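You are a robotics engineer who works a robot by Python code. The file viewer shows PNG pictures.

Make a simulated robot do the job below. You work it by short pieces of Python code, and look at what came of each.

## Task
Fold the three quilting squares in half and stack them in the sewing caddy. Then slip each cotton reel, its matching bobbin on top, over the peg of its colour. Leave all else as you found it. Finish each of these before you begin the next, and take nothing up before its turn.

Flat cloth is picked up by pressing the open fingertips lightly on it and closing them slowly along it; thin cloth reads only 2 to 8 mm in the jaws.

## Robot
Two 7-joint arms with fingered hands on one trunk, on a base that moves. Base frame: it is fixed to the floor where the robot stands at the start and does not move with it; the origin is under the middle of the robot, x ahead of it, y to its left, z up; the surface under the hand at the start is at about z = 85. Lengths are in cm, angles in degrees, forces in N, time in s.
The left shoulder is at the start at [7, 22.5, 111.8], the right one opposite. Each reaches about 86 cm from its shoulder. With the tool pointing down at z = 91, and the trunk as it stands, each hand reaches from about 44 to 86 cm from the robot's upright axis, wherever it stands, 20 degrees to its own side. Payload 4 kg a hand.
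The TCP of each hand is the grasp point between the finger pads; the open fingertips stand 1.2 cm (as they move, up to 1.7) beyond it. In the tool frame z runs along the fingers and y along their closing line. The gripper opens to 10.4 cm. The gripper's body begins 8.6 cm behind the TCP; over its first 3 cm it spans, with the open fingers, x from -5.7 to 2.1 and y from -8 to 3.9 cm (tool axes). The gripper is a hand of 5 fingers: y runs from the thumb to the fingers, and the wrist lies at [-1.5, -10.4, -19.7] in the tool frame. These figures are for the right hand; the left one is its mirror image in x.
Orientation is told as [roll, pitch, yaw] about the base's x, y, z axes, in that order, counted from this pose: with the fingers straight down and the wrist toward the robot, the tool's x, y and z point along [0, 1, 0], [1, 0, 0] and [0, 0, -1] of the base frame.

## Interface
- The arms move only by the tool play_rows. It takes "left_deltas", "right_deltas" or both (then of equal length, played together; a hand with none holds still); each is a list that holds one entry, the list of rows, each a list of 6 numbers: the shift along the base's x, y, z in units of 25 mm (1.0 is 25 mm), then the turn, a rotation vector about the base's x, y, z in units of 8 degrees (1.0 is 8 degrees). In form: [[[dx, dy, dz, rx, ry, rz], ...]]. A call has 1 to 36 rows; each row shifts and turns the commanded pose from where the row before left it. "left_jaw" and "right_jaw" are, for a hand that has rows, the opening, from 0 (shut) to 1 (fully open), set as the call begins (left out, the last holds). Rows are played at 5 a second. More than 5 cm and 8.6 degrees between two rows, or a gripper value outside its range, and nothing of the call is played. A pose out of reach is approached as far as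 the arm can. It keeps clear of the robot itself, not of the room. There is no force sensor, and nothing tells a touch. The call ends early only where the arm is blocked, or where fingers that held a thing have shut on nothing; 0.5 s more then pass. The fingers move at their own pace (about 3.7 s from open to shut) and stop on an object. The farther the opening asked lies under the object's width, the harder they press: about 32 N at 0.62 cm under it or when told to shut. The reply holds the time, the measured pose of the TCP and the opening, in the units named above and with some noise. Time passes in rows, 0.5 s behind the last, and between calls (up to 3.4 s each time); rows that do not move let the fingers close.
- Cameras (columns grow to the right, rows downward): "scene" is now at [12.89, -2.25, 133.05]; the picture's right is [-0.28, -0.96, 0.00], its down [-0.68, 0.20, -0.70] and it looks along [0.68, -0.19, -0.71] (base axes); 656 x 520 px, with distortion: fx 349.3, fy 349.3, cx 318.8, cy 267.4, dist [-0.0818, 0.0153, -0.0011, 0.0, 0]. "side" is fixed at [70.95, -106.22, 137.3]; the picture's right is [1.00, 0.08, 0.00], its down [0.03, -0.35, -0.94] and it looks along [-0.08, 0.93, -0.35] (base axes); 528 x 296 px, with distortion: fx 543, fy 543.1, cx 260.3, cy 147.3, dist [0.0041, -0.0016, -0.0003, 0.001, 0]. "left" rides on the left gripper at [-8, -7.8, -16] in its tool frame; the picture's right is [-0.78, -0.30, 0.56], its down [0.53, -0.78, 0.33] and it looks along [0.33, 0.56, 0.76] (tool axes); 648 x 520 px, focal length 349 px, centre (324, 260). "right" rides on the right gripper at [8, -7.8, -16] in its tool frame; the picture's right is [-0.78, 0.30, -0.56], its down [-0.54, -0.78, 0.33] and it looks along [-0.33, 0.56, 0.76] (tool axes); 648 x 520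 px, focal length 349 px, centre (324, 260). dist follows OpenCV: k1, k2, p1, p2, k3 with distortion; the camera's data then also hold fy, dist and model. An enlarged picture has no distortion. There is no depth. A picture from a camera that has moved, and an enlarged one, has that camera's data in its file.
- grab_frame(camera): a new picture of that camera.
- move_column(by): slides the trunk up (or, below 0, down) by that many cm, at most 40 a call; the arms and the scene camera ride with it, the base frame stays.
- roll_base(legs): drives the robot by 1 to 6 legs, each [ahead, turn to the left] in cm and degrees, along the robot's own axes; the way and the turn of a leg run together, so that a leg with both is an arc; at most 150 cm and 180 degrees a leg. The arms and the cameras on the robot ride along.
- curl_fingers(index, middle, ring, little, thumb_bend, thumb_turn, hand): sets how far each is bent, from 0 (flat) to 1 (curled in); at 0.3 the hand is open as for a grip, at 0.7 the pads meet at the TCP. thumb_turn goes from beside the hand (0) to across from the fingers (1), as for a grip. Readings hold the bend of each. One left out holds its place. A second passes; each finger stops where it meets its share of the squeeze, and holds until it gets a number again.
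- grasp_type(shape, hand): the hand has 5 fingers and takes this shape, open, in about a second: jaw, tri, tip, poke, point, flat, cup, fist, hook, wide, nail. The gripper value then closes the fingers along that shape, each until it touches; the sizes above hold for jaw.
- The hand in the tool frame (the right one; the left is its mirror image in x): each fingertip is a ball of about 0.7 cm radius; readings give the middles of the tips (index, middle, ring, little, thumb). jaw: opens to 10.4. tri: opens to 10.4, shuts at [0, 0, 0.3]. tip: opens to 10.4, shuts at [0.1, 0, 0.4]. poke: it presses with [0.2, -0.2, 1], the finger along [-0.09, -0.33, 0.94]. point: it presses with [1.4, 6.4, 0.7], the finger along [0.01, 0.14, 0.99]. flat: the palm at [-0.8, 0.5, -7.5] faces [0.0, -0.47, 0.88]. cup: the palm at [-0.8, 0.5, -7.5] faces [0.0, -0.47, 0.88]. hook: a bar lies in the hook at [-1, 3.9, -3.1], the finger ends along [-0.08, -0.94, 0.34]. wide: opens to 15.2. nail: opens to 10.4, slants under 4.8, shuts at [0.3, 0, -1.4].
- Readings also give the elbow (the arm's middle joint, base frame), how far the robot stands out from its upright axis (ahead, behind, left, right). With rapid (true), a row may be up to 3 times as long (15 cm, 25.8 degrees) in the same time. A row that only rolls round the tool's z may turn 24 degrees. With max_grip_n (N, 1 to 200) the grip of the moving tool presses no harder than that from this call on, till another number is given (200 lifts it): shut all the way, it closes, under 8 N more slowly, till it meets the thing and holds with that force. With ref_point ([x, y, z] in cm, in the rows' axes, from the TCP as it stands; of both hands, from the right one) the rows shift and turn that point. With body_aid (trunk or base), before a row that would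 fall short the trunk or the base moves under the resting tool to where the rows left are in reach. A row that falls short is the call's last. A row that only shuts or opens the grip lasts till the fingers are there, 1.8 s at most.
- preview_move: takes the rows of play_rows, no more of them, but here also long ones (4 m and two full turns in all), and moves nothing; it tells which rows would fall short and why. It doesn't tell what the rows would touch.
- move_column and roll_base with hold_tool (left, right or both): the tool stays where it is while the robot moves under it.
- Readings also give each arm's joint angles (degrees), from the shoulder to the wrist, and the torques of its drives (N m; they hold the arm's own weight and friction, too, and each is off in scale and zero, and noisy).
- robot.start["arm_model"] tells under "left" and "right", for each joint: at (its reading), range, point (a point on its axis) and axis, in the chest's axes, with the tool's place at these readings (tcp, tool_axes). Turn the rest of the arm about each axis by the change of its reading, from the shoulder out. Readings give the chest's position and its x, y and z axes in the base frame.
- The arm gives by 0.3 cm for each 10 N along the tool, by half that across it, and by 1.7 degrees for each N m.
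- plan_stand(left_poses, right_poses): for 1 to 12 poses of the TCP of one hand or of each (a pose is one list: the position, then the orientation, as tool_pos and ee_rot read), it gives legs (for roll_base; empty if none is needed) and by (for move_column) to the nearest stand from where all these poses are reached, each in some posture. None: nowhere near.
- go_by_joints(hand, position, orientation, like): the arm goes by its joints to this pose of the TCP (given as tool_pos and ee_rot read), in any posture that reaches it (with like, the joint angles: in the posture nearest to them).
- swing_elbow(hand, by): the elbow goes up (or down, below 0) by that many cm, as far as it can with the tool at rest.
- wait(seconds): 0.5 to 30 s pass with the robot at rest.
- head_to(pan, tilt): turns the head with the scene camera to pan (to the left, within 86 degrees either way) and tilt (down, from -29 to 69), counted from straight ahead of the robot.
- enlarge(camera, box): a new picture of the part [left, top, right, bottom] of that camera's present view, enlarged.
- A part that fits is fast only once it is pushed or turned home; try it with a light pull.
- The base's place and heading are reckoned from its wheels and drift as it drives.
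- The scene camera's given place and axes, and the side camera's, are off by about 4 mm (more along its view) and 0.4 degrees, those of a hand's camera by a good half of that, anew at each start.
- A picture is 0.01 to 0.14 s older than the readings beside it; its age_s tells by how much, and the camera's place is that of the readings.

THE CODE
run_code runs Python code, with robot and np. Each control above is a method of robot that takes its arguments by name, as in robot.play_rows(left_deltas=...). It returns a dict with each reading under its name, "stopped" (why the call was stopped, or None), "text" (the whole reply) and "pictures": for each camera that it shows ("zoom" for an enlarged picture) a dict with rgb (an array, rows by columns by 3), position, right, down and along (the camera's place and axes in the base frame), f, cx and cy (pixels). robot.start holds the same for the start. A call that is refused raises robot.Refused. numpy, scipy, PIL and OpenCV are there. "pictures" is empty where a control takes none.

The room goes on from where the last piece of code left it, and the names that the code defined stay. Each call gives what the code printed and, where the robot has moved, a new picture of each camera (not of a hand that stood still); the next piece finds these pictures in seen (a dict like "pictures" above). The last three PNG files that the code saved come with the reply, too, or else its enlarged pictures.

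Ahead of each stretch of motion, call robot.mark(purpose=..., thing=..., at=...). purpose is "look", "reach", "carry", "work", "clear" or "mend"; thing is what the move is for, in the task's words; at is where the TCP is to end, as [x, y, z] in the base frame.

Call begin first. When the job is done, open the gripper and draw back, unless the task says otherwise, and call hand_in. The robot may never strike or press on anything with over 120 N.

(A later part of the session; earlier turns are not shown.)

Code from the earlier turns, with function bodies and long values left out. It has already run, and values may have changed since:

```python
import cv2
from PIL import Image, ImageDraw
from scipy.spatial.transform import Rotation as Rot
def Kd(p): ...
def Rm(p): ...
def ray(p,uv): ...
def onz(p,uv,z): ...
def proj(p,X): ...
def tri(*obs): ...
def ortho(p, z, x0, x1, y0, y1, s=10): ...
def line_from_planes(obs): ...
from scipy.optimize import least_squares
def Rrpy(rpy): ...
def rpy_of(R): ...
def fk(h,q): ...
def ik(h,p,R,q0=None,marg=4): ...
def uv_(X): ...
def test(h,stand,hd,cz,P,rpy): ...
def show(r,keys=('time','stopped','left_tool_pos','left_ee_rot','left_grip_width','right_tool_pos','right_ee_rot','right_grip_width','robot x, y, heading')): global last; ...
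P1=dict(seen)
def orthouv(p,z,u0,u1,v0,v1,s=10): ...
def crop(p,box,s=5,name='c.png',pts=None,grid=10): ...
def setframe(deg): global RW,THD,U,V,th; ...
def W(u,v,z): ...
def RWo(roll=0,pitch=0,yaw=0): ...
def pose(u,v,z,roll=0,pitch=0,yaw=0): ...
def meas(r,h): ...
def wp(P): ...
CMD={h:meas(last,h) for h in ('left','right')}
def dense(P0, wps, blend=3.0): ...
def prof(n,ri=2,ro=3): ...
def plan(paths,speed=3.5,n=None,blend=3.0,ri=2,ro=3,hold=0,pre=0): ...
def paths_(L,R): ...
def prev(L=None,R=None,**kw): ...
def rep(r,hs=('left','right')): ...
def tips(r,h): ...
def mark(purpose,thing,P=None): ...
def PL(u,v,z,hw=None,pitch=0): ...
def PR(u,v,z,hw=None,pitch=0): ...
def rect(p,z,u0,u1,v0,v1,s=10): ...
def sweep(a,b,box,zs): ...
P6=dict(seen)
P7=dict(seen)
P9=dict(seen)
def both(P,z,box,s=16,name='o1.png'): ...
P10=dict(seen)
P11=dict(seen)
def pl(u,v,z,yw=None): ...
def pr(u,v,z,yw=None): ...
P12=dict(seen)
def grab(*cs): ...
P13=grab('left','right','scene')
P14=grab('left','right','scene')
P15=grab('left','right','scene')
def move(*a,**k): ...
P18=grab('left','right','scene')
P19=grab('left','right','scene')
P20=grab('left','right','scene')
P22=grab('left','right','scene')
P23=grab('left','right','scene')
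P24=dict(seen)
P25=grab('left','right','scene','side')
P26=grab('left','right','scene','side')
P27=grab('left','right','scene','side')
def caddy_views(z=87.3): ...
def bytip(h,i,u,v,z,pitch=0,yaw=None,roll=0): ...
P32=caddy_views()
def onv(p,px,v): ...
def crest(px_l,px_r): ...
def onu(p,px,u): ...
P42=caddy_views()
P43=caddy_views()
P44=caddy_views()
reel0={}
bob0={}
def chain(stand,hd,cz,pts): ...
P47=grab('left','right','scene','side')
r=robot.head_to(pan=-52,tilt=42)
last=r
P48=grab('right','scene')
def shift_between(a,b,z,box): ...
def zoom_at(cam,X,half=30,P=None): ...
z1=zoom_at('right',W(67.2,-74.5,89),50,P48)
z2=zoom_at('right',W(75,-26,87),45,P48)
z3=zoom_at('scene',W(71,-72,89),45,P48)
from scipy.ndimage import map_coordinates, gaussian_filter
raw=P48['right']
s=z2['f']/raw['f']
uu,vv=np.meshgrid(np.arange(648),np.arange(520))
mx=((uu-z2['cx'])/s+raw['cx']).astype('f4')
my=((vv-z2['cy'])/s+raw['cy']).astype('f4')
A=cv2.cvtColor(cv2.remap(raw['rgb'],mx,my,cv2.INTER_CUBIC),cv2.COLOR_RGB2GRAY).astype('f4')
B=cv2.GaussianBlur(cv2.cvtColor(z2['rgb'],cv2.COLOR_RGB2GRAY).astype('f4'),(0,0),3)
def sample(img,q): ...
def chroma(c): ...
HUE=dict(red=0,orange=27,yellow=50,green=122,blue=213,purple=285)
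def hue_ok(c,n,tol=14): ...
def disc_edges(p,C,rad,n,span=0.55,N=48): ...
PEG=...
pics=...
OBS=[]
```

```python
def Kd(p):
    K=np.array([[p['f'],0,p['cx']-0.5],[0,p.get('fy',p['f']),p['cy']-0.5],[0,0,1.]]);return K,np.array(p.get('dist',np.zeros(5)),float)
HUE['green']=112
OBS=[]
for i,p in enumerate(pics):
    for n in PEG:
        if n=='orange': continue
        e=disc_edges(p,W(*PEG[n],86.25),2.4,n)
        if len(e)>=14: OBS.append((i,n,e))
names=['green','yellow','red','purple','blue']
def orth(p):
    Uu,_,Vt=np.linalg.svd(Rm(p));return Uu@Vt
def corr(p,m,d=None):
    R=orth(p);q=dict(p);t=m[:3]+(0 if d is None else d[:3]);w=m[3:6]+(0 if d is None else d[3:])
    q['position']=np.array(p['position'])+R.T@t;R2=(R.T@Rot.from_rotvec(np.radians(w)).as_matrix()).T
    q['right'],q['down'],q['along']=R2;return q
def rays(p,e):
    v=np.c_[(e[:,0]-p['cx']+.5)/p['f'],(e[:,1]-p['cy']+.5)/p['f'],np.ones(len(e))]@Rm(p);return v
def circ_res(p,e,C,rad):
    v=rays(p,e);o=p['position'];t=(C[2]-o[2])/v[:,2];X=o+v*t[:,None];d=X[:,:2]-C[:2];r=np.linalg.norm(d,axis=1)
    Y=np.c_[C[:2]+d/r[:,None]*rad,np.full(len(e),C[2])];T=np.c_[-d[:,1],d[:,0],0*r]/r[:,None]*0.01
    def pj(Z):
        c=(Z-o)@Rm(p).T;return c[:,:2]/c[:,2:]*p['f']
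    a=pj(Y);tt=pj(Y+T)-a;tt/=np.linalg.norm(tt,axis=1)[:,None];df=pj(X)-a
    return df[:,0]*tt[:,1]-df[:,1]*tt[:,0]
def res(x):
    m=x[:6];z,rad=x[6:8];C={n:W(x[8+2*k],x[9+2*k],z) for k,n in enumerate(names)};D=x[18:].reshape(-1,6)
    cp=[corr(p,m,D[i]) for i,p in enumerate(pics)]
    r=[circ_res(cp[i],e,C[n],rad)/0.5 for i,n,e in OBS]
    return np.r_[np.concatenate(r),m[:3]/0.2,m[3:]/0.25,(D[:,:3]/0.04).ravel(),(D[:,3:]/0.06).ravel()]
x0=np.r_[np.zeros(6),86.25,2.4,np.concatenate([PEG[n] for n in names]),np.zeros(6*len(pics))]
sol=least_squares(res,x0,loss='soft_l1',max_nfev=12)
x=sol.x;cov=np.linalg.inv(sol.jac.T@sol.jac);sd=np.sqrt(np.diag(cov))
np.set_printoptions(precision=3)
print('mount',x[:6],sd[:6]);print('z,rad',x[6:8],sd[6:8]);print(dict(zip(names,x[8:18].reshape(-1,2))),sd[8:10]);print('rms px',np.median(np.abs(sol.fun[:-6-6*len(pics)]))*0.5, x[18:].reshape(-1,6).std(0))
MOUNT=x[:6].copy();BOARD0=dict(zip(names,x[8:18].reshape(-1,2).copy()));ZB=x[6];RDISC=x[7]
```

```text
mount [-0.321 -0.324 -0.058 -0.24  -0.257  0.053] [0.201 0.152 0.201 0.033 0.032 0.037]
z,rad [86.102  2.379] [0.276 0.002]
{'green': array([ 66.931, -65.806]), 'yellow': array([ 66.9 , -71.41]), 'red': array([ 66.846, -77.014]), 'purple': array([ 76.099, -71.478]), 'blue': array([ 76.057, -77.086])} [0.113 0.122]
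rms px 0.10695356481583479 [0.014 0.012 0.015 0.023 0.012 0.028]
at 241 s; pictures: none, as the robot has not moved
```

```python
P=grab('scene','side','right')
Image.fromarray(P['scene']['rgb']).save('s.png');Image.fromarray(P['right']['rgb']).save('r.png')
Z=zoom_at('scene',W(70.5,-16,87),75,P);Image.fromarray(Z['rgb']).save('z.png')
print(last.keys()); print(last['text'])
print(reel0,bob0,BOARD0)
print(uv_(P['scene']['position']),uv_(P['right']['position']))
```

```text
dict_keys(['stopped', 'text', 'time', 'left_tool_pos', 'left_ee_rot', 'left_grip_width', 'left_shape', 'left_bend', 'left_fingertips', 'left_joint angles', 'left_joint torques', 'left_elbow', 'right_tool_pos', 'right_ee_rot', 'right_grip_width', 'right_shape', 'right_bend', 'right_fingertips', 'right_joint angles', 'right_joint torques', 'right_elbow', 'trunk travel left (down, up)', 'robot x, y, heading', 'stands out', 'chest position', 'chest axes', 'head pan, tilt', 'pictures'])
time: 241.1
left_tool_pos: [3.51, 8.28, 103.98]
left_ee_rot: [0.1, 0.0, 68.6]
left_grip_width: 1.4
left_shape: tri
left_bend: [0.65, 0.65, 0.95, 0.96, 0.65, 1.0]
left_fingertips: [[-0.94, 1.42, 0.39], [0.94, 1.44, 0.32], [2.5, -0.67, -5.53], [3.55, -0.81, -6.18], [0.04, -1.44, 0.32]]
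left_joint angles: [76.8, 65.4, -61.0, 132.7, 63.2, -91.2, 64.1]
left_joint torques: [11.04, 1.31, 6.1, -1.11, -0.71, 0.2, 0.07]
left_elbow: [-31.4, -2.5, 114.8]
right_tool_pos: [72.68, -41.32, 99.91]
right_ee_rot: [0.3, 0.0, 21.0]
right_grip_width: 5.94
right_shape: fingers
right_bend: [0.3, 0.3, 0.95, 0.96, 0.66, 1.0]
right_fingertips: [[0.58, 5.94, 0.27], [-1.14, 5.92, 0.41], [-2.51, -0.74, -5.49], [-3.56, -0.77, -6.25], [0.01, -1.59, 0.47]]
right_joint angles: [83.3, 126.2, -82.5, 124.9, 66.8, -63.7, 50.9]
right_joint torques: [-0.81, 1.93, 8.26, 0.11, -0.41, 0.63, -0.12]
right_elbow: [48.6, -73.8, 119.7]
trunk travel left (down, up): [-66.9, 27.1]
robot x, y, heading: [7.01, -43.59, 66.1]
stands out: [52.0, 27.0, 59.0, 66.0]
chest position: [6.98, -43.66, 117.4]
chest axes: [[0.4048, 0.9144, -0.0001], [-0.9144, 0.4048, 0.0001], [0.0001, 0.0, 1.0]]
head pan, tilt: [-52.0, 42.1]
{'red': array([76.354, -7.442, 89.118]), 'blue': array([67.893, -6.857, 88.886]), 'orange': array([ 65.084, -12.071,  89.728]), 'green': array([ 66.391, -19.477,  89.515]), 'purple': array([ 75.258, -19.505,  88.973]), 'yellow': array([ 69.339, -25.644,  89.202])} {'orange': array([74.486, -3.362, 86.9  ]), 'green': array([72.508, -7.163, 86.9  ]), 'blue': array([ 71.241, -12.461,  86.9  ]), 'red': array([ 75.15 , -12.421,  86.9  ]), 'yellow': array([ 75.865, -24.448,  86.9  ]), 'purple': array([ 74.229, -28.078,  86.9  ])} {'green': array([ 66.931, -65.806]), 'yellow': array([ 66.9 , -71.41]), 'red': array([ 66.846, -77.014]), 'purple': array([ 76.099, -71.478]), 'blue': array([ 76.057, -77.086])}
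[ 10.235 -39.517 139.13 ] [ 54.85 -47.37 115.83]
at 241 s; pictures: s.png, r.png, z.png
```

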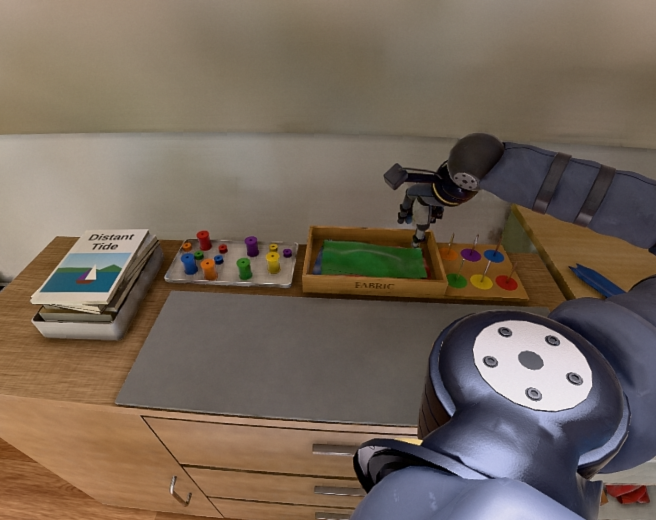

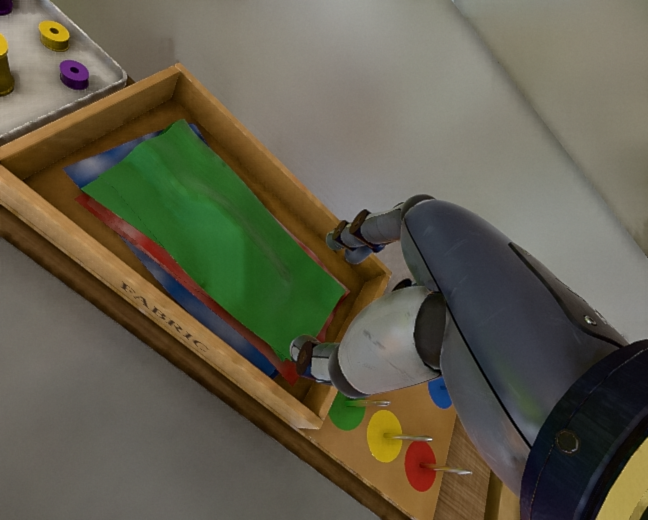

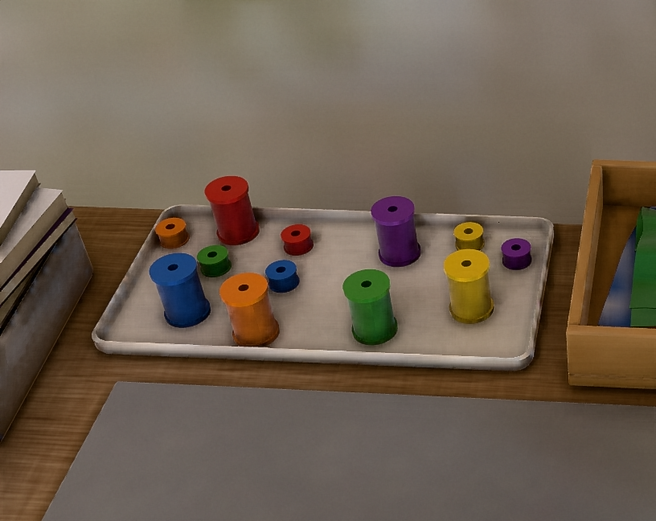

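```python
print([ (j['range']) for j in robot.start['arm_model']['right']['joints']] if 'joints' in robot.start['arm_model']['right'] else robot.start['arm_model']['right'].keys())
CMD['right']=meas(last,'right'); print(wp(CMD['right']))
for yw in (10,20,30):
    prev(R=[pr(69.3,-25.4,97,yw),pr(69.3,-25.4,88.8,yw)])
    prev(R=[pr(74.5,-3.1,99,yw),pr(74.5,-3.1,86.9,yw)])
for yw in (0,-10,-20):
    prev(R=[pr(67,-76.8,99,yw),pr(67,-76.8,89,yw)])
    prev(R=[pr(76.2,-76.8,99,yw),pr(76.2,-76.8,89,yw)])
```

```text
dict_keys(['at', 'range', 'point', 'axis', 'slides', 'tcp', 'tool_axes'])
[ 64.027 -53.761  99.91    0.3     0.     10.6  ]
13 rows: every row is in reach
right fingertips at the last pose, as now bent (base frame): [[78.1, -9.8, 88.5], [78.7, -11.4, 88.4], [73.0, -15.0, 94.3], [73.3, -16.1, 95.0], [71.2, -13.0, 88.4]]
21 rows: every row is in reach
right fingertips at the last pose, as now bent (base frame): [[79.2, 13.0, 86.6], [79.8, 11.4, 86.5], [74.1, 7.8, 92.4], [74.4, 6.8, 93.1], [72.4, 9.9, 86.5]]
13 rows: every row is in reach
right fingertips at the last pose, as now bent (base frame): [[77.5, -9.0, 88.5], [78.4, -10.4, 88.4], [73.4, -15.0, 94.3], [73.9, -16.0, 95.0], [71.4, -13.3, 88.4]]
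21 rows: every row is in reach
right fingertips at the last pose, as now bent (base frame): [[78.7, 13.9, 86.6], [79.5, 12.5, 86.5], [74.5, 7.9, 92.4], [75.0, 6.9, 93.1], [72.5, 9.6, 86.5]]
13 rows: every row is in reach
right fingertips at the last pose, as now bent (base frame): [[76.9, -8.2, 88.5], [78.0, -9.5, 88.4], [73.8, -14.8, 94.3], [74.5, -15.7, 95.0], [71.5, -13.5, 88.4]]
21 rows: every row is in reach
right fingertips at the last pose, as now bent (base frame): [[78.0, 14.7, 86.6], [79.1, 13.4, 86.5], [75.0, 8.1, 92.4], [75.6, 7.1, 93.1], [72.7, 9.4, 86.5]]
12 rows: every row is in reach
right fingertips at the last pose, as now bent (base frame): [[85.4, -61.8, 88.7], [85.7, -63.4, 88.6], [79.5, -66.0, 94.5], [79.6, -67.1, 95.2], [78.2, -63.7, 88.6]]
13 rows: every row is in reach
right fingertips at the last pose, as now bent (base frame): [[94.5, -60.1, 88.7], [94.8, -61.8, 88.6], [88.5, -64.4, 94.5], [88.6, -65.5, 95.2], [87.2, -62.1, 88.6]]
12 rows: every row is in reach
right fingertips at the last pose, as now bent (base frame): [[85.6, -62.8, 88.7], [85.6, -64.5, 88.6], [79.0, -66.0, 94.5], [79.0, -67.1, 95.2], [78.1, -63.5, 88.6]]
13 rows: every row is in reach
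right fingertips at the last pose, as now bent (base frame): [[94.7, -61.2, 88.7], [94.7, -62.9, 88.6], [88.1, -64.3, 94.5], [88.0, -65.4, 95.2], [87.2, -61.8, 88.6]]
12 rows: every row is in reach
right fingertips at the last pose, as now bent (base frame): [[85.6, -63.8, 88.7], [85.4, -65.5, 88.6], [78.6, -65.8, 94.5], [78.3, -66.8, 95.2], [78.1, -63.2, 88.6]]
13 rows: every row is in reach
right fingertips at the last pose, as now bent (base frame): [[94.7, -62.2, 88.7], [94.5, -63.8, 88.6], [87.7, -64.1, 94.5], [87.4, -65.2, 95.2], [87.2, -61.5, 88.6]]
at 241 s; pictures: scene, side
```

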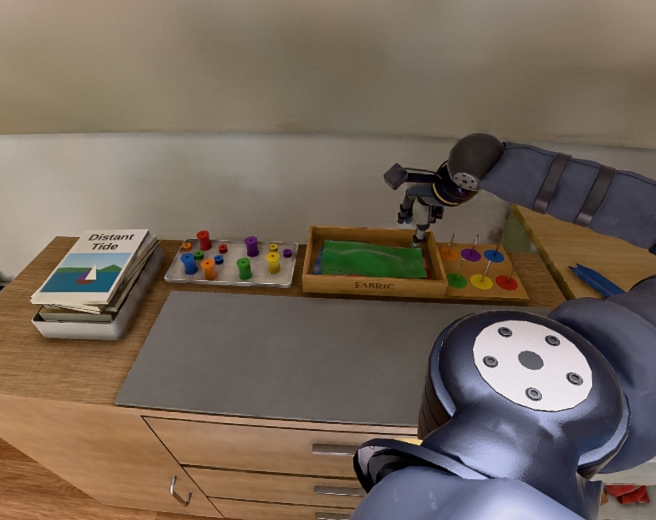

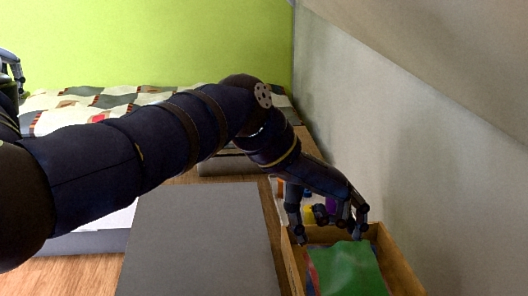

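```python
YP=20;YQ=-10
def snap(pts,half=24):
    P=grab('right');out={'full':P['right']}
    for k,X in pts.items():
        c=proj(P['right'],X)
        if 5<c[0]<643 and 5<c[1]<515 and (X-P['right']['position'])@P['right']['along']>3:
            out[k]=zoom_at('right',X,half,P)
    return out
OFF=np.array([-0.12,0.32,0])
items={('reel',k):W(*(np.r_[v[:2],89.4]+OFF)) for k,v in reel0.items()}
items.update({('bob',k):W(*(v+OFF)) for k,v in bob0.items()})
VIEWS=[snap(items,43)]
tgt=pr(69.2,-25.3,94,YP)
mark('reach','yellow cotton reel',pr(69.2,-25.3,88.9,YP))
r=move(R=[pr(68.5,-29,98.5,YP-1),tgt],rj=5/10.4,grip=6,blend=6)
print(r['right_shape'],r['right_fingertips'])
VIEWS.append(snap(items,43))
Image.fromarray(VIEWS[-1][('reel','yellow')]['rgb']).save('z.png')
print([list(v.keys()) for v in VIEWS])
```

```text
t 243.8 stopped None
  right at [ 69.251 -25.297  93.97    0.1     0.     19.9  ] err [ 0.051  0.003 -0.03 ] w 4.94 q [ 78.  76. -82. 101.  52. -70.  68.]
tri [[0.87, 3.25, 0.42], [-0.94, 3.22, 0.45], [-2.51, -0.74, -5.49], [-3.62, -0.89, -6.21], [-0.05, -3.31, 0.28]]
[['full', ('bob', 'yellow'), ('bob', 'purple')], ['full', ('reel', 'red'), ('reel', 'blue'), ('reel', 'orange'), ('reel', 'green'), ('reel', 'purple'), ('reel', 'yellow'), ('bob', 'orange'), ('bob', 'green'), ('bob', 'blue'), ('bob', 'red'), ('bob', 'yellow'), ('bob', 'purple')]]
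at 244 s; pictures: scene, right, side, z.png
```

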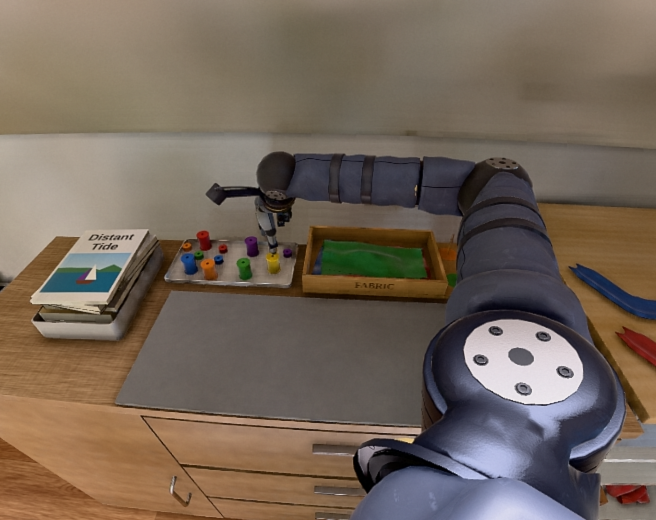

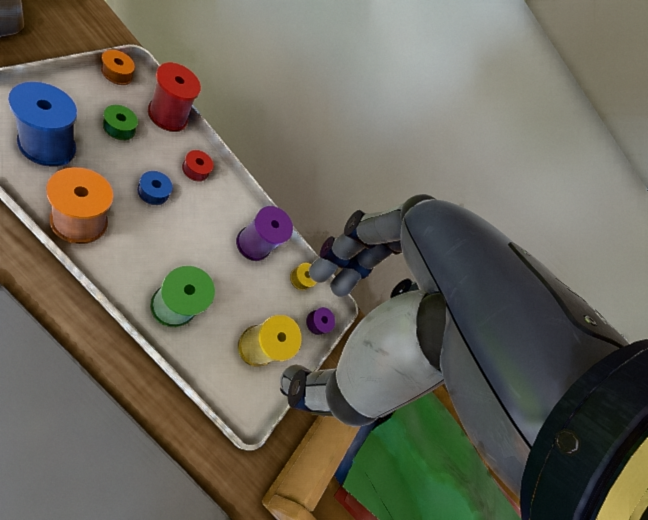

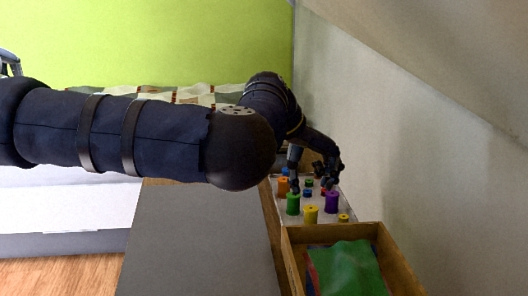

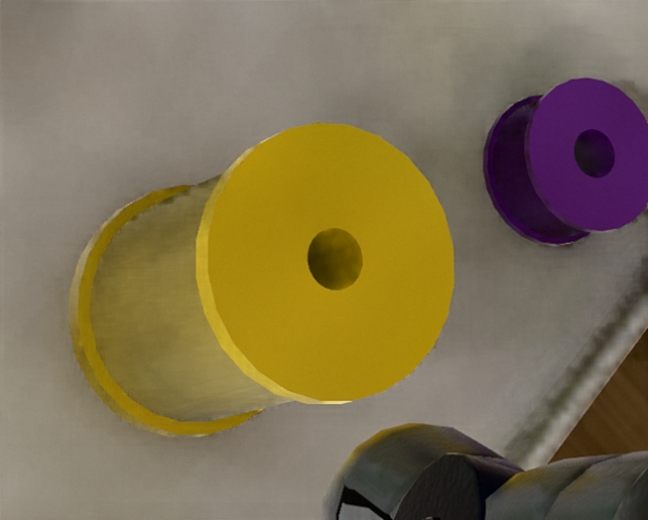

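```python
from scipy import ndimage as ndi
def hole(p,X,hr=0.32,search=1.2,dbg=None):
    """centre pixel of the dark bore near X; returns px, ellipse, rms"""
    img=p['rgb'].astype('f4');c=proj(p,X);d=(X-p['position'])@p['along'];k=p['f']/d
    g=cv2.GaussianBlur(img.max(2),(0,0),max(0.6,k*0.012))
    # ring template score with the expected ellipse shapes
    a=np.linspace(0,2*np.pi,24,endpoint=False);ring=lambda r:proj(p,X+r*np.c_[np.cos(a),np.sin(a),0*a])-c
    S=int(search*k);st=max(1,int(k*0.04));gx,gy=np.meshgrid(np.arange(-S,S+1,st),np.arange(-S,S+1,st));gx=gx+c[0];gy=gy+c[1]
    sm=lambda o:np.stack([ndi.map_coordinates(g,[gy+b,gx+a_],order=1,mode='nearest') for a_,b in o])
    I=sm(ring(hr*0.62));O=sm(ring(hr*1.4));O2=sm(ring(hr*2.0))
    sc=np.sort((O-I)/(O+8),axis=0)[:10].mean(0)-1.0*(O.std(0)+np.abs(O-O2).mean(0))/(O.mean(0)+8)
    i=np.unravel_index(np.argmax(sc),sc.shape);c1=np.array([gx[i],gy[i]])
    for it in range(3):
        a=np.linspace(0,2*np.pi,72,endpoint=False);D=proj(p,X+hr*np.c_[np.cos(a),np.sin(a),0*a])-c
        ts=np.linspace(0.55,1.45,91);E=[]
        for dd in D:
            q=c1+np.outer(ts,dd);v=ndi.map_coordinates(g,[q[:,1],q[:,0]],order=1,mode='nearest');gr=np.gradient(ndi.gaussian_filter1d(v,2));j=np.argmax(gr[4:-4])+4
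            w=np.clip(gr[max(0,j-6):j+7]-0.5*gr[j],0,None)
            if w.sum()>0:E.append(c1+dd*np.sum(w*ts[max(0,j-6):j+7])/w.sum())
        E=np.array(E)
        A=np.c_[D[0],D[18]];Ai=np.linalg.inv(A)
        s=least_squares(lambda x:np.linalg.norm((E-x[:2])@Ai.T,axis=1)-x[2],np.r_[c1,1],loss='soft_l1',f_scale=0.02)
        c1=s.x[:2]
    return c1,s.x[2]*hr,float(np.median(np.abs(s.fun))*hr),float(sc[i])
def Cp(p): return corr(p,MOUNT)
v=VIEWS[1]
for k,X in items.items():
    c,rr,e,sc=hole(Cp(v[k]),X);Y=onz(Cp(v[k]),c,X[2]);print(k,np.round(c,1),round(rr,3),round(e,4),round(sc,2),uv_(Y),uv_(Y-X))
k=('bob','purple')
obs=[(Cp(v[k]),hole(Cp(v[k]),items[k])[0]) for v in VIEWS]
X,e=tri(*obs);print(uv_(X),e)
```

```text
('reel', 'red') [343.4 261.5] 0.33 0.001 0.44 [76.212 -6.789 89.4  ] [-0.022  0.333  0.   ]
('reel', 'blue') [266.4 259.3] 0.336 0.0024 0.55 [67.552 -6.068 89.4  ] [-0.22   0.469  0.   ]
('reel', 'orange') [441.4 202. ] 0.316 0.0032 0.55 [ 65.87  -11.227  89.4  ] [0.906 0.524 0.   ]
('reel', 'green') [390.6 239.3] 0.324 0.0013 0.51 [ 66.699 -18.889  89.4  ] [0.427 0.268 0.   ]
('reel', 'purple') [317.3 286.3] 0.336 0.0028 0.46 [ 74.553 -18.901  89.4  ] [-0.585  0.285  0.   ]
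('reel', 'yellow') [334.5 258.7] 0.331 0.0024 0.37 [ 69.11  -24.884  89.4  ] [-0.108  0.441  0.   ]
('bob', 'orange') [386.6 248.8] 0.319 0.0018 0.4 [74.938 -2.653 86.9  ] [0.572 0.389 0.   ]
('bob', 'green') [329.3 275.4] 0.328 0.0015 0.49 [72.1   -6.592 86.9  ] [-0.287  0.25   0.   ]
('bob', 'blue') [318.8 266.1] 0.329 0.0022 0.5 [ 70.814 -11.713  86.9  ] [-0.307  0.428  0.   ]
('bob', 'red') [320.4 261.1] 0.328 0.002 0.46 [ 74.735 -11.641  86.9  ] [-0.295  0.46   0.   ]
('bob', 'yellow') [442.3 354.5] 0.295 0.0521 -0.08 [ 75.977 -25.7    86.9  ] [ 0.232 -1.572  0.   ]
('bob', 'purple') [332.7 241.4] 0.325 0.0024 0.44 [ 74.135 -27.151  86.9  ] [0.026 0.607 0.   ]
[ 74.578 -27.351  86.284] [0.03, 0.03]
at 244 s; pictures: none, as the robot has not moved
```

```python
P=grab('scene')
SZ={k:zoom_at('scene',X,43,P) for k,X in items.items()}
res={}
for k,X in items.items():
    c,rr,e,sc=hole(SZ[k],X,search=1.3);res[k]=c
    ch=hole(Cp(VIEWS[1][k]),X)[0]
    Y,ee=tri((SZ[k],c),(Cp(VIEWS[1][k]),ch));print(k,np.round(c,1),round(rr,2),round(sc,2),uv_(Y),ee)
k=('bob','purple');print(proj(SZ[k],W(74.578,-27.351,86.284))-res[k])
im=Image.fromarray(SZ[('reel','yellow')]['rgb']);im.save('z.png')
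im=Image.fromarray(VIEWS[0][('bob','purple')]['rgb']);im.save('z2.png')
```

```text
('reel', 'red') [334.7 280.9] 0.33 0.51 [77.363 -6.12  87.887] [0.26, 0.26]
('reel', 'blue') [327.7 284.1] 0.33 0.49 [67.919 -5.655 88.365] [0.24, 0.24]
('reel', 'orange') [336.3 263.8] 0.32 0.46 [ 66.276 -10.922  88.199] [0.19, 0.19]
('reel', 'green') [340.3 272.6] 0.33 0.48 [ 67.249 -18.897  88.026] [0.09, 0.09]
('reel', 'purple') [335.2 288.5] 0.33 0.51 [ 75.953 -18.813  87.557] [0.01, 0.01]
('reel', 'yellow') [334.9 281.4] 0.33 0.36 [ 69.762 -25.203  88.06 ] [0.01, 0.01]
('bob', 'orange') [336.4 273.8] 0.32 0.5 [75.827 -1.868 85.399] [0.28, 0.28]
('bob', 'green') [332.8 287.6] 0.33 0.53 [73.009 -5.883 85.201] [0.24, 0.24]
('bob', 'blue') [330.2 288.1] 0.33 0.37 [ 71.803 -11.208  85.004] [0.17, 0.17]
('bob', 'red') [330.4 286.6] 0.33 0.48 [ 76.288 -10.99   84.661] [0.16, 0.16]
('bob', 'yellow') [362.5 232.9] 0.3 -0.09 [ 74.803 -25.428  88.923] [0.32, 0.32]
('bob', 'purple') [335.4 281.1] 0.33 0.52 [ 75.25  -27.669  85.122] [0.05, 0.05]
[-11.014 -13.155]
at 244 s; pictures: z.png, z2.png
```

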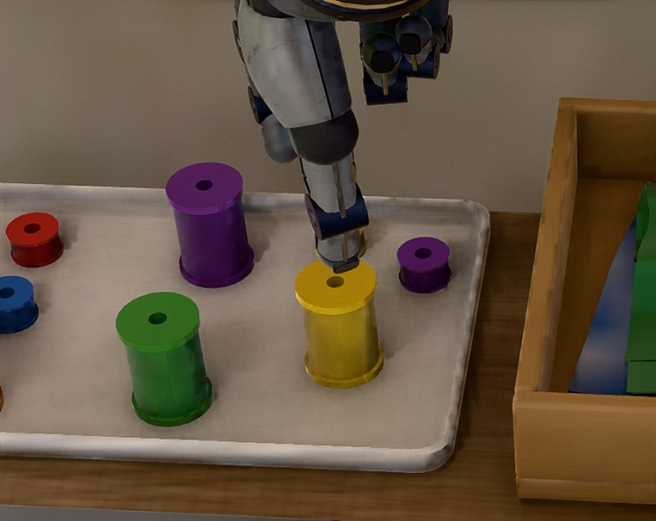

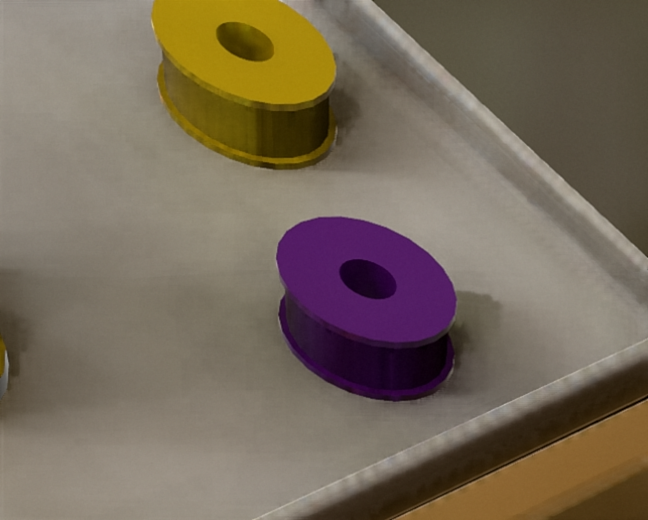

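```python
ZBT=86.3
hc={k:hole(Cp(VIEWS[1][k]),X) for k,X in items.items()}
bk=[k for k in items if k[0]=='bob' and k[1]!='yellow']
def f(x):
    m=np.r_[x[3:6],x[:3]]
    return np.r_[np.concatenate([proj(corr(SZ[k],m),onz(Cp(VIEWS[1][k]),hc[k][0],ZBT))-res[k] for k in bk])/0.5,x[3:6]/0.35,x[:3]/0.4]
s=least_squares(f,np.zeros(6));print(s.x,np.round(s.fun,1));SM=np.r_[s.x[3:6],s.x[:3]]
EST={}
for k in items:
    if k==('bob','yellow'):continue
    Y,ee=tri((corr(SZ[k],SM),res[k]),(Cp(VIEWS[1][k]),hc[k][0]));EST[k]=Y
    p=Cp(VIEWS[1][k]);sc=((Y-p['position'])@p['along'])/((items[k]-p['position'])@p['along'])
    print(k,uv_(Y),ee,'hole r',round(hc[k][1]*sc,3))
```

```text
[ 0.269 -0.167  0.113 -0.263 -0.127  0.611] [-0.  -0.  -0.1 -0.2  0.5  0.2  0.3 -0.1 -0.7  0.  -0.8 -0.4  1.7  0.7 -0.4  0.3]
('reel', 'red') [76.488 -6.579 89.069] [0.0, 0.0] hole r 0.335
('reel', 'blue') [67.659 -5.89  89.145] [0.0, 0.0] hole r 0.337
('reel', 'orange') [ 65.956 -11.114  89.141] [0.0, 0.0] hole r 0.329
('reel', 'green') [ 66.8   -18.878  89.131] [0.0, 0.0] hole r 0.332
('reel', 'purple') [ 74.775 -18.885  89.105] [0.0, 0.0] hole r 0.335
('reel', 'yellow') [ 69.257 -24.958  89.11 ] [0.01, 0.01] hole r 0.334
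('bob', 'orange') [75.351 -2.202 86.301] [0.0, 0.0] hole r 0.332
('bob', 'green') [72.444 -6.241 86.293] [0.0, 0.0] hole r 0.334
('bob', 'blue') [ 71.113 -11.497  86.312] [0.0, 0.0] hole r 0.334
('bob', 'red') [ 75.146 -11.419  86.296] [0.0, 0.0] hole r 0.334
('bob', 'purple') [ 74.542 -27.348  86.285] [0.0, 0.0] hole r 0.333
at 244 s; pictures: none, as the robot has not moved
```

```python
def frame(ax):
    ax=ax/np.linalg.norm(ax);e1=np.cross([0,1,0],ax);e1/=np.linalg.norm(e1);return e1,np.cross(ax,e1),ax
def circ(C,ax,r,a): 
    e1,e2,_=frame(ax);return C+r*(np.outer(np.cos(a),e1)+np.outer(np.sin(a),e2))
def overlay(p,curves,name=None,pts=None,s=2):
    im=Image.fromarray(p['rgb']).resize((p['rgb'].shape[1]*s,p['rgb'].shape[0]*s),Image.BICUBIC);d=ImageDraw.Draw(im)
    for X in curves:
        for a,b in np.atleast_2d(proj(p,X)): 
            a=(a+.5)*s;b=(b+.5)*s;d.ellipse([a-1,b-1,a+1,b+1],fill='cyan')
    if pts is not None:
        for a,b in pts:
            a=(a+.5)*s;b=(b+.5)*s;d.ellipse([a-1.5,b-1.5,a+1.5,b+1.5],fill='red')
    if name:im.save(name)
    return im
ez=np.array([0,0,1.]);A=np.linspace(0,2*np.pi,60,endpoint=False)
k=('reel','yellow');p=Cp(VIEWS[1][k]);C=EST[k]
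overlay(p,[circ(C,ez,1.5,A),circ(C,ez,.334,A),circ(C-4*ez,ez,1.5,A)],'a.png')
k=('bob','purple');p=Cp(VIEWS[0][k]);C=W(74.578,-27.351,86.284)
overlay(p,[circ(C,ez,1.05,A),circ(C,ez,.334,A),circ(C-1.15*ez,ez,1.05,A)],'b.png')
```

```text
at 244 s; pictures: a.png, b.png
```

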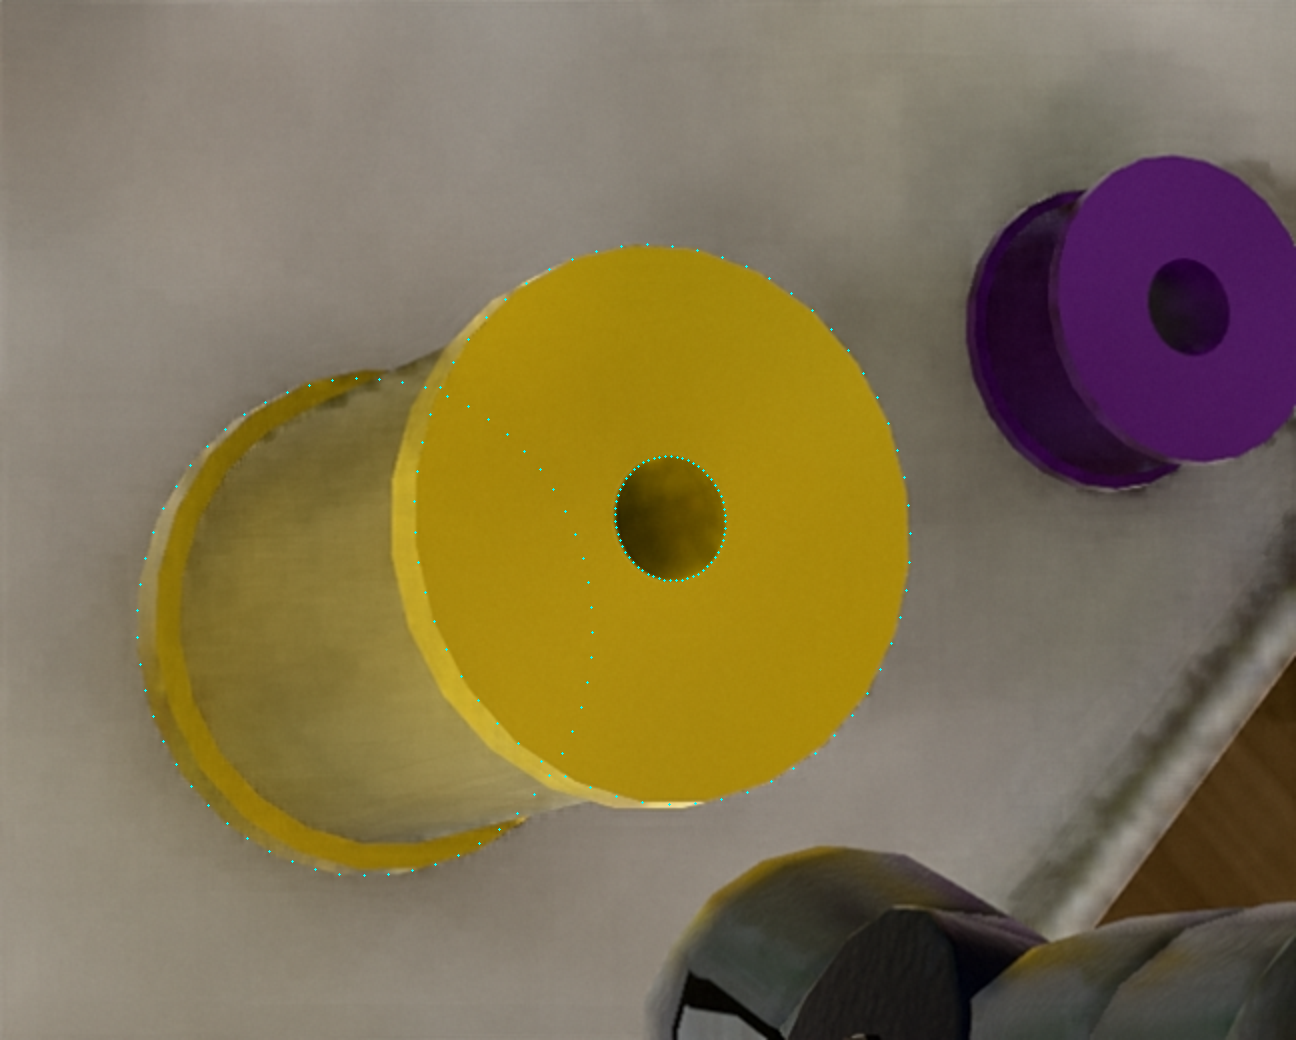

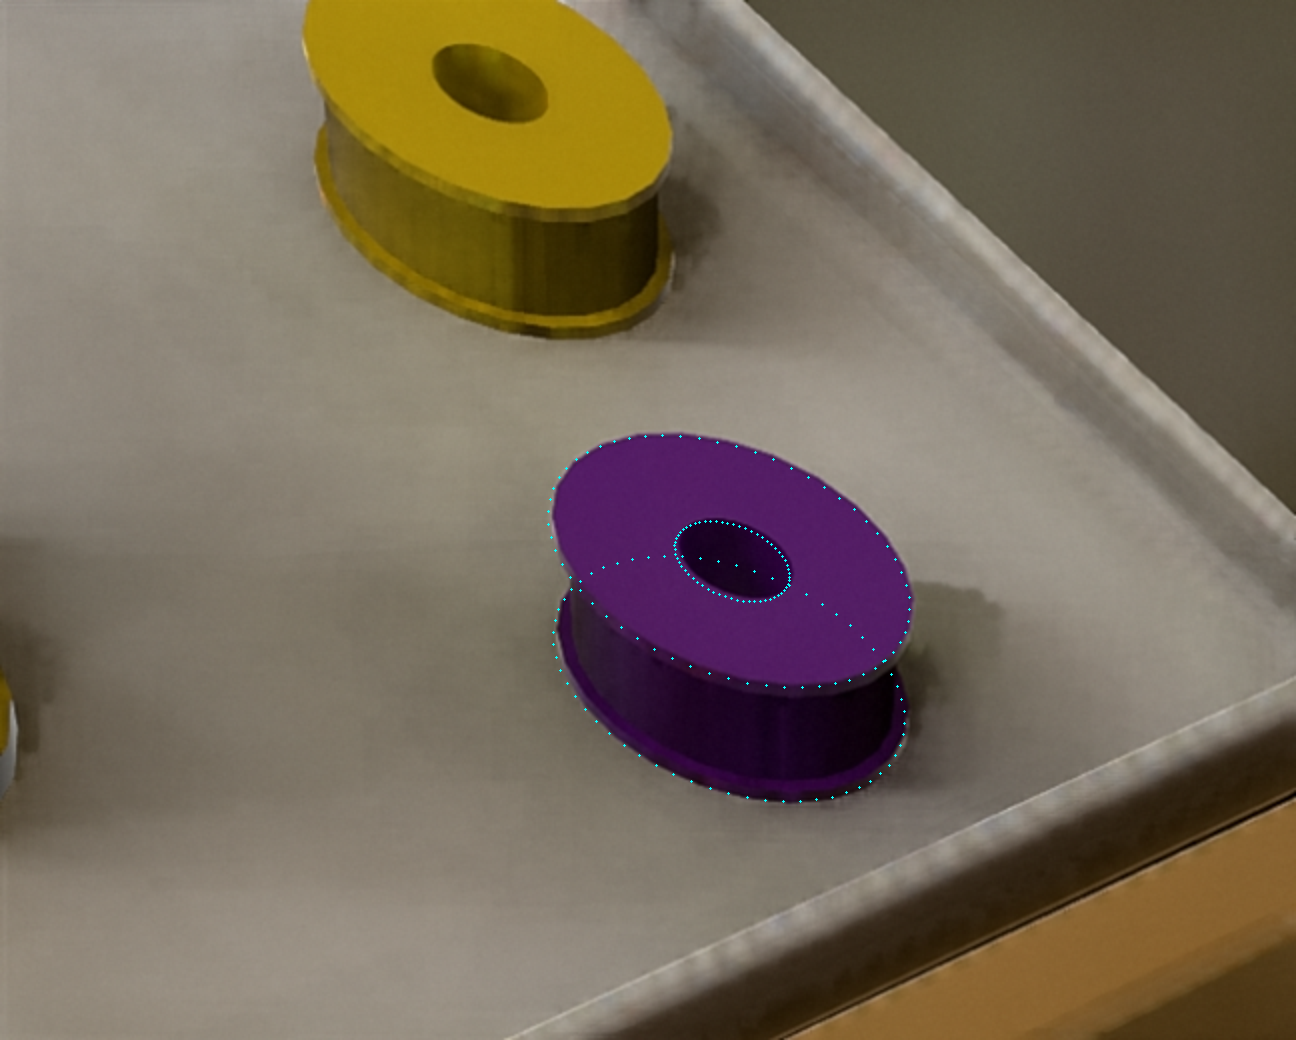

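```python
def ydir(yw): return np.array([np.cos(np.radians(yw)),np.sin(np.radians(yw)),0])
def xdir(yw): return np.array([-np.sin(np.radians(yw)),np.cos(np.radians(yw)),0])
def zheld(r=None,off=(0,0.1,1.0),half=43):
    p,R=meas(r or last,'right');return Cp(zoom_at('right',p+R@np.array(off),half))
c=uv_(EST[('reel','yellow')]);g=c-0.1*ydir(YP)+0.04*xdir(YP)
r=move(R=pr(g[0],g[1],88.3,YP),speed=1.8,ri=1,ro=2)
z0=zheld();r0=r
r=move(R=CMD['right'],rj=0,grip=6,n=1,hold=4)
print(r['right_fingertips'])
z1=zheld();r1=r
C=EST[('reel','yellow')]
a=overlay(z0,[circ(C,ez,1.5,A),circ(C,ez,.334,A),circ(C-4*ez,ez,1.5,A)],'a.png')
b=overlay(z1,[circ(C,ez,1.5,A),circ(C,ez,.334,A),circ(C-4*ez,ez,1.5,A)],'b.png')
```

```text
t 245.3 stopped None
  right at [ 69.16  -24.965  88.27    0.1     0.     19.9  ] err [ 0.011 -0.01  -0.03 ] w 4.94 q [ 72.  74. -84.  99.  47. -64.  73.]
t 248.1 stopped None
  right at [ 69.171 -24.957  88.3     0.1     0.     19.9  ] err [ 0.022 -0.002  0.   ] w 1.81 q [ 72.  74. -84.  99.  47. -64.  73.]
[[0.91, 1.18, 0.39], [-0.74, 1.7, 0.35], [-2.45, -0.63, -6.21], [-3.65, -0.76, -6.69], [0.06, -2.11, 0.28]]
at 248 s; pictures: scene, right, side, a.png, b.png
```

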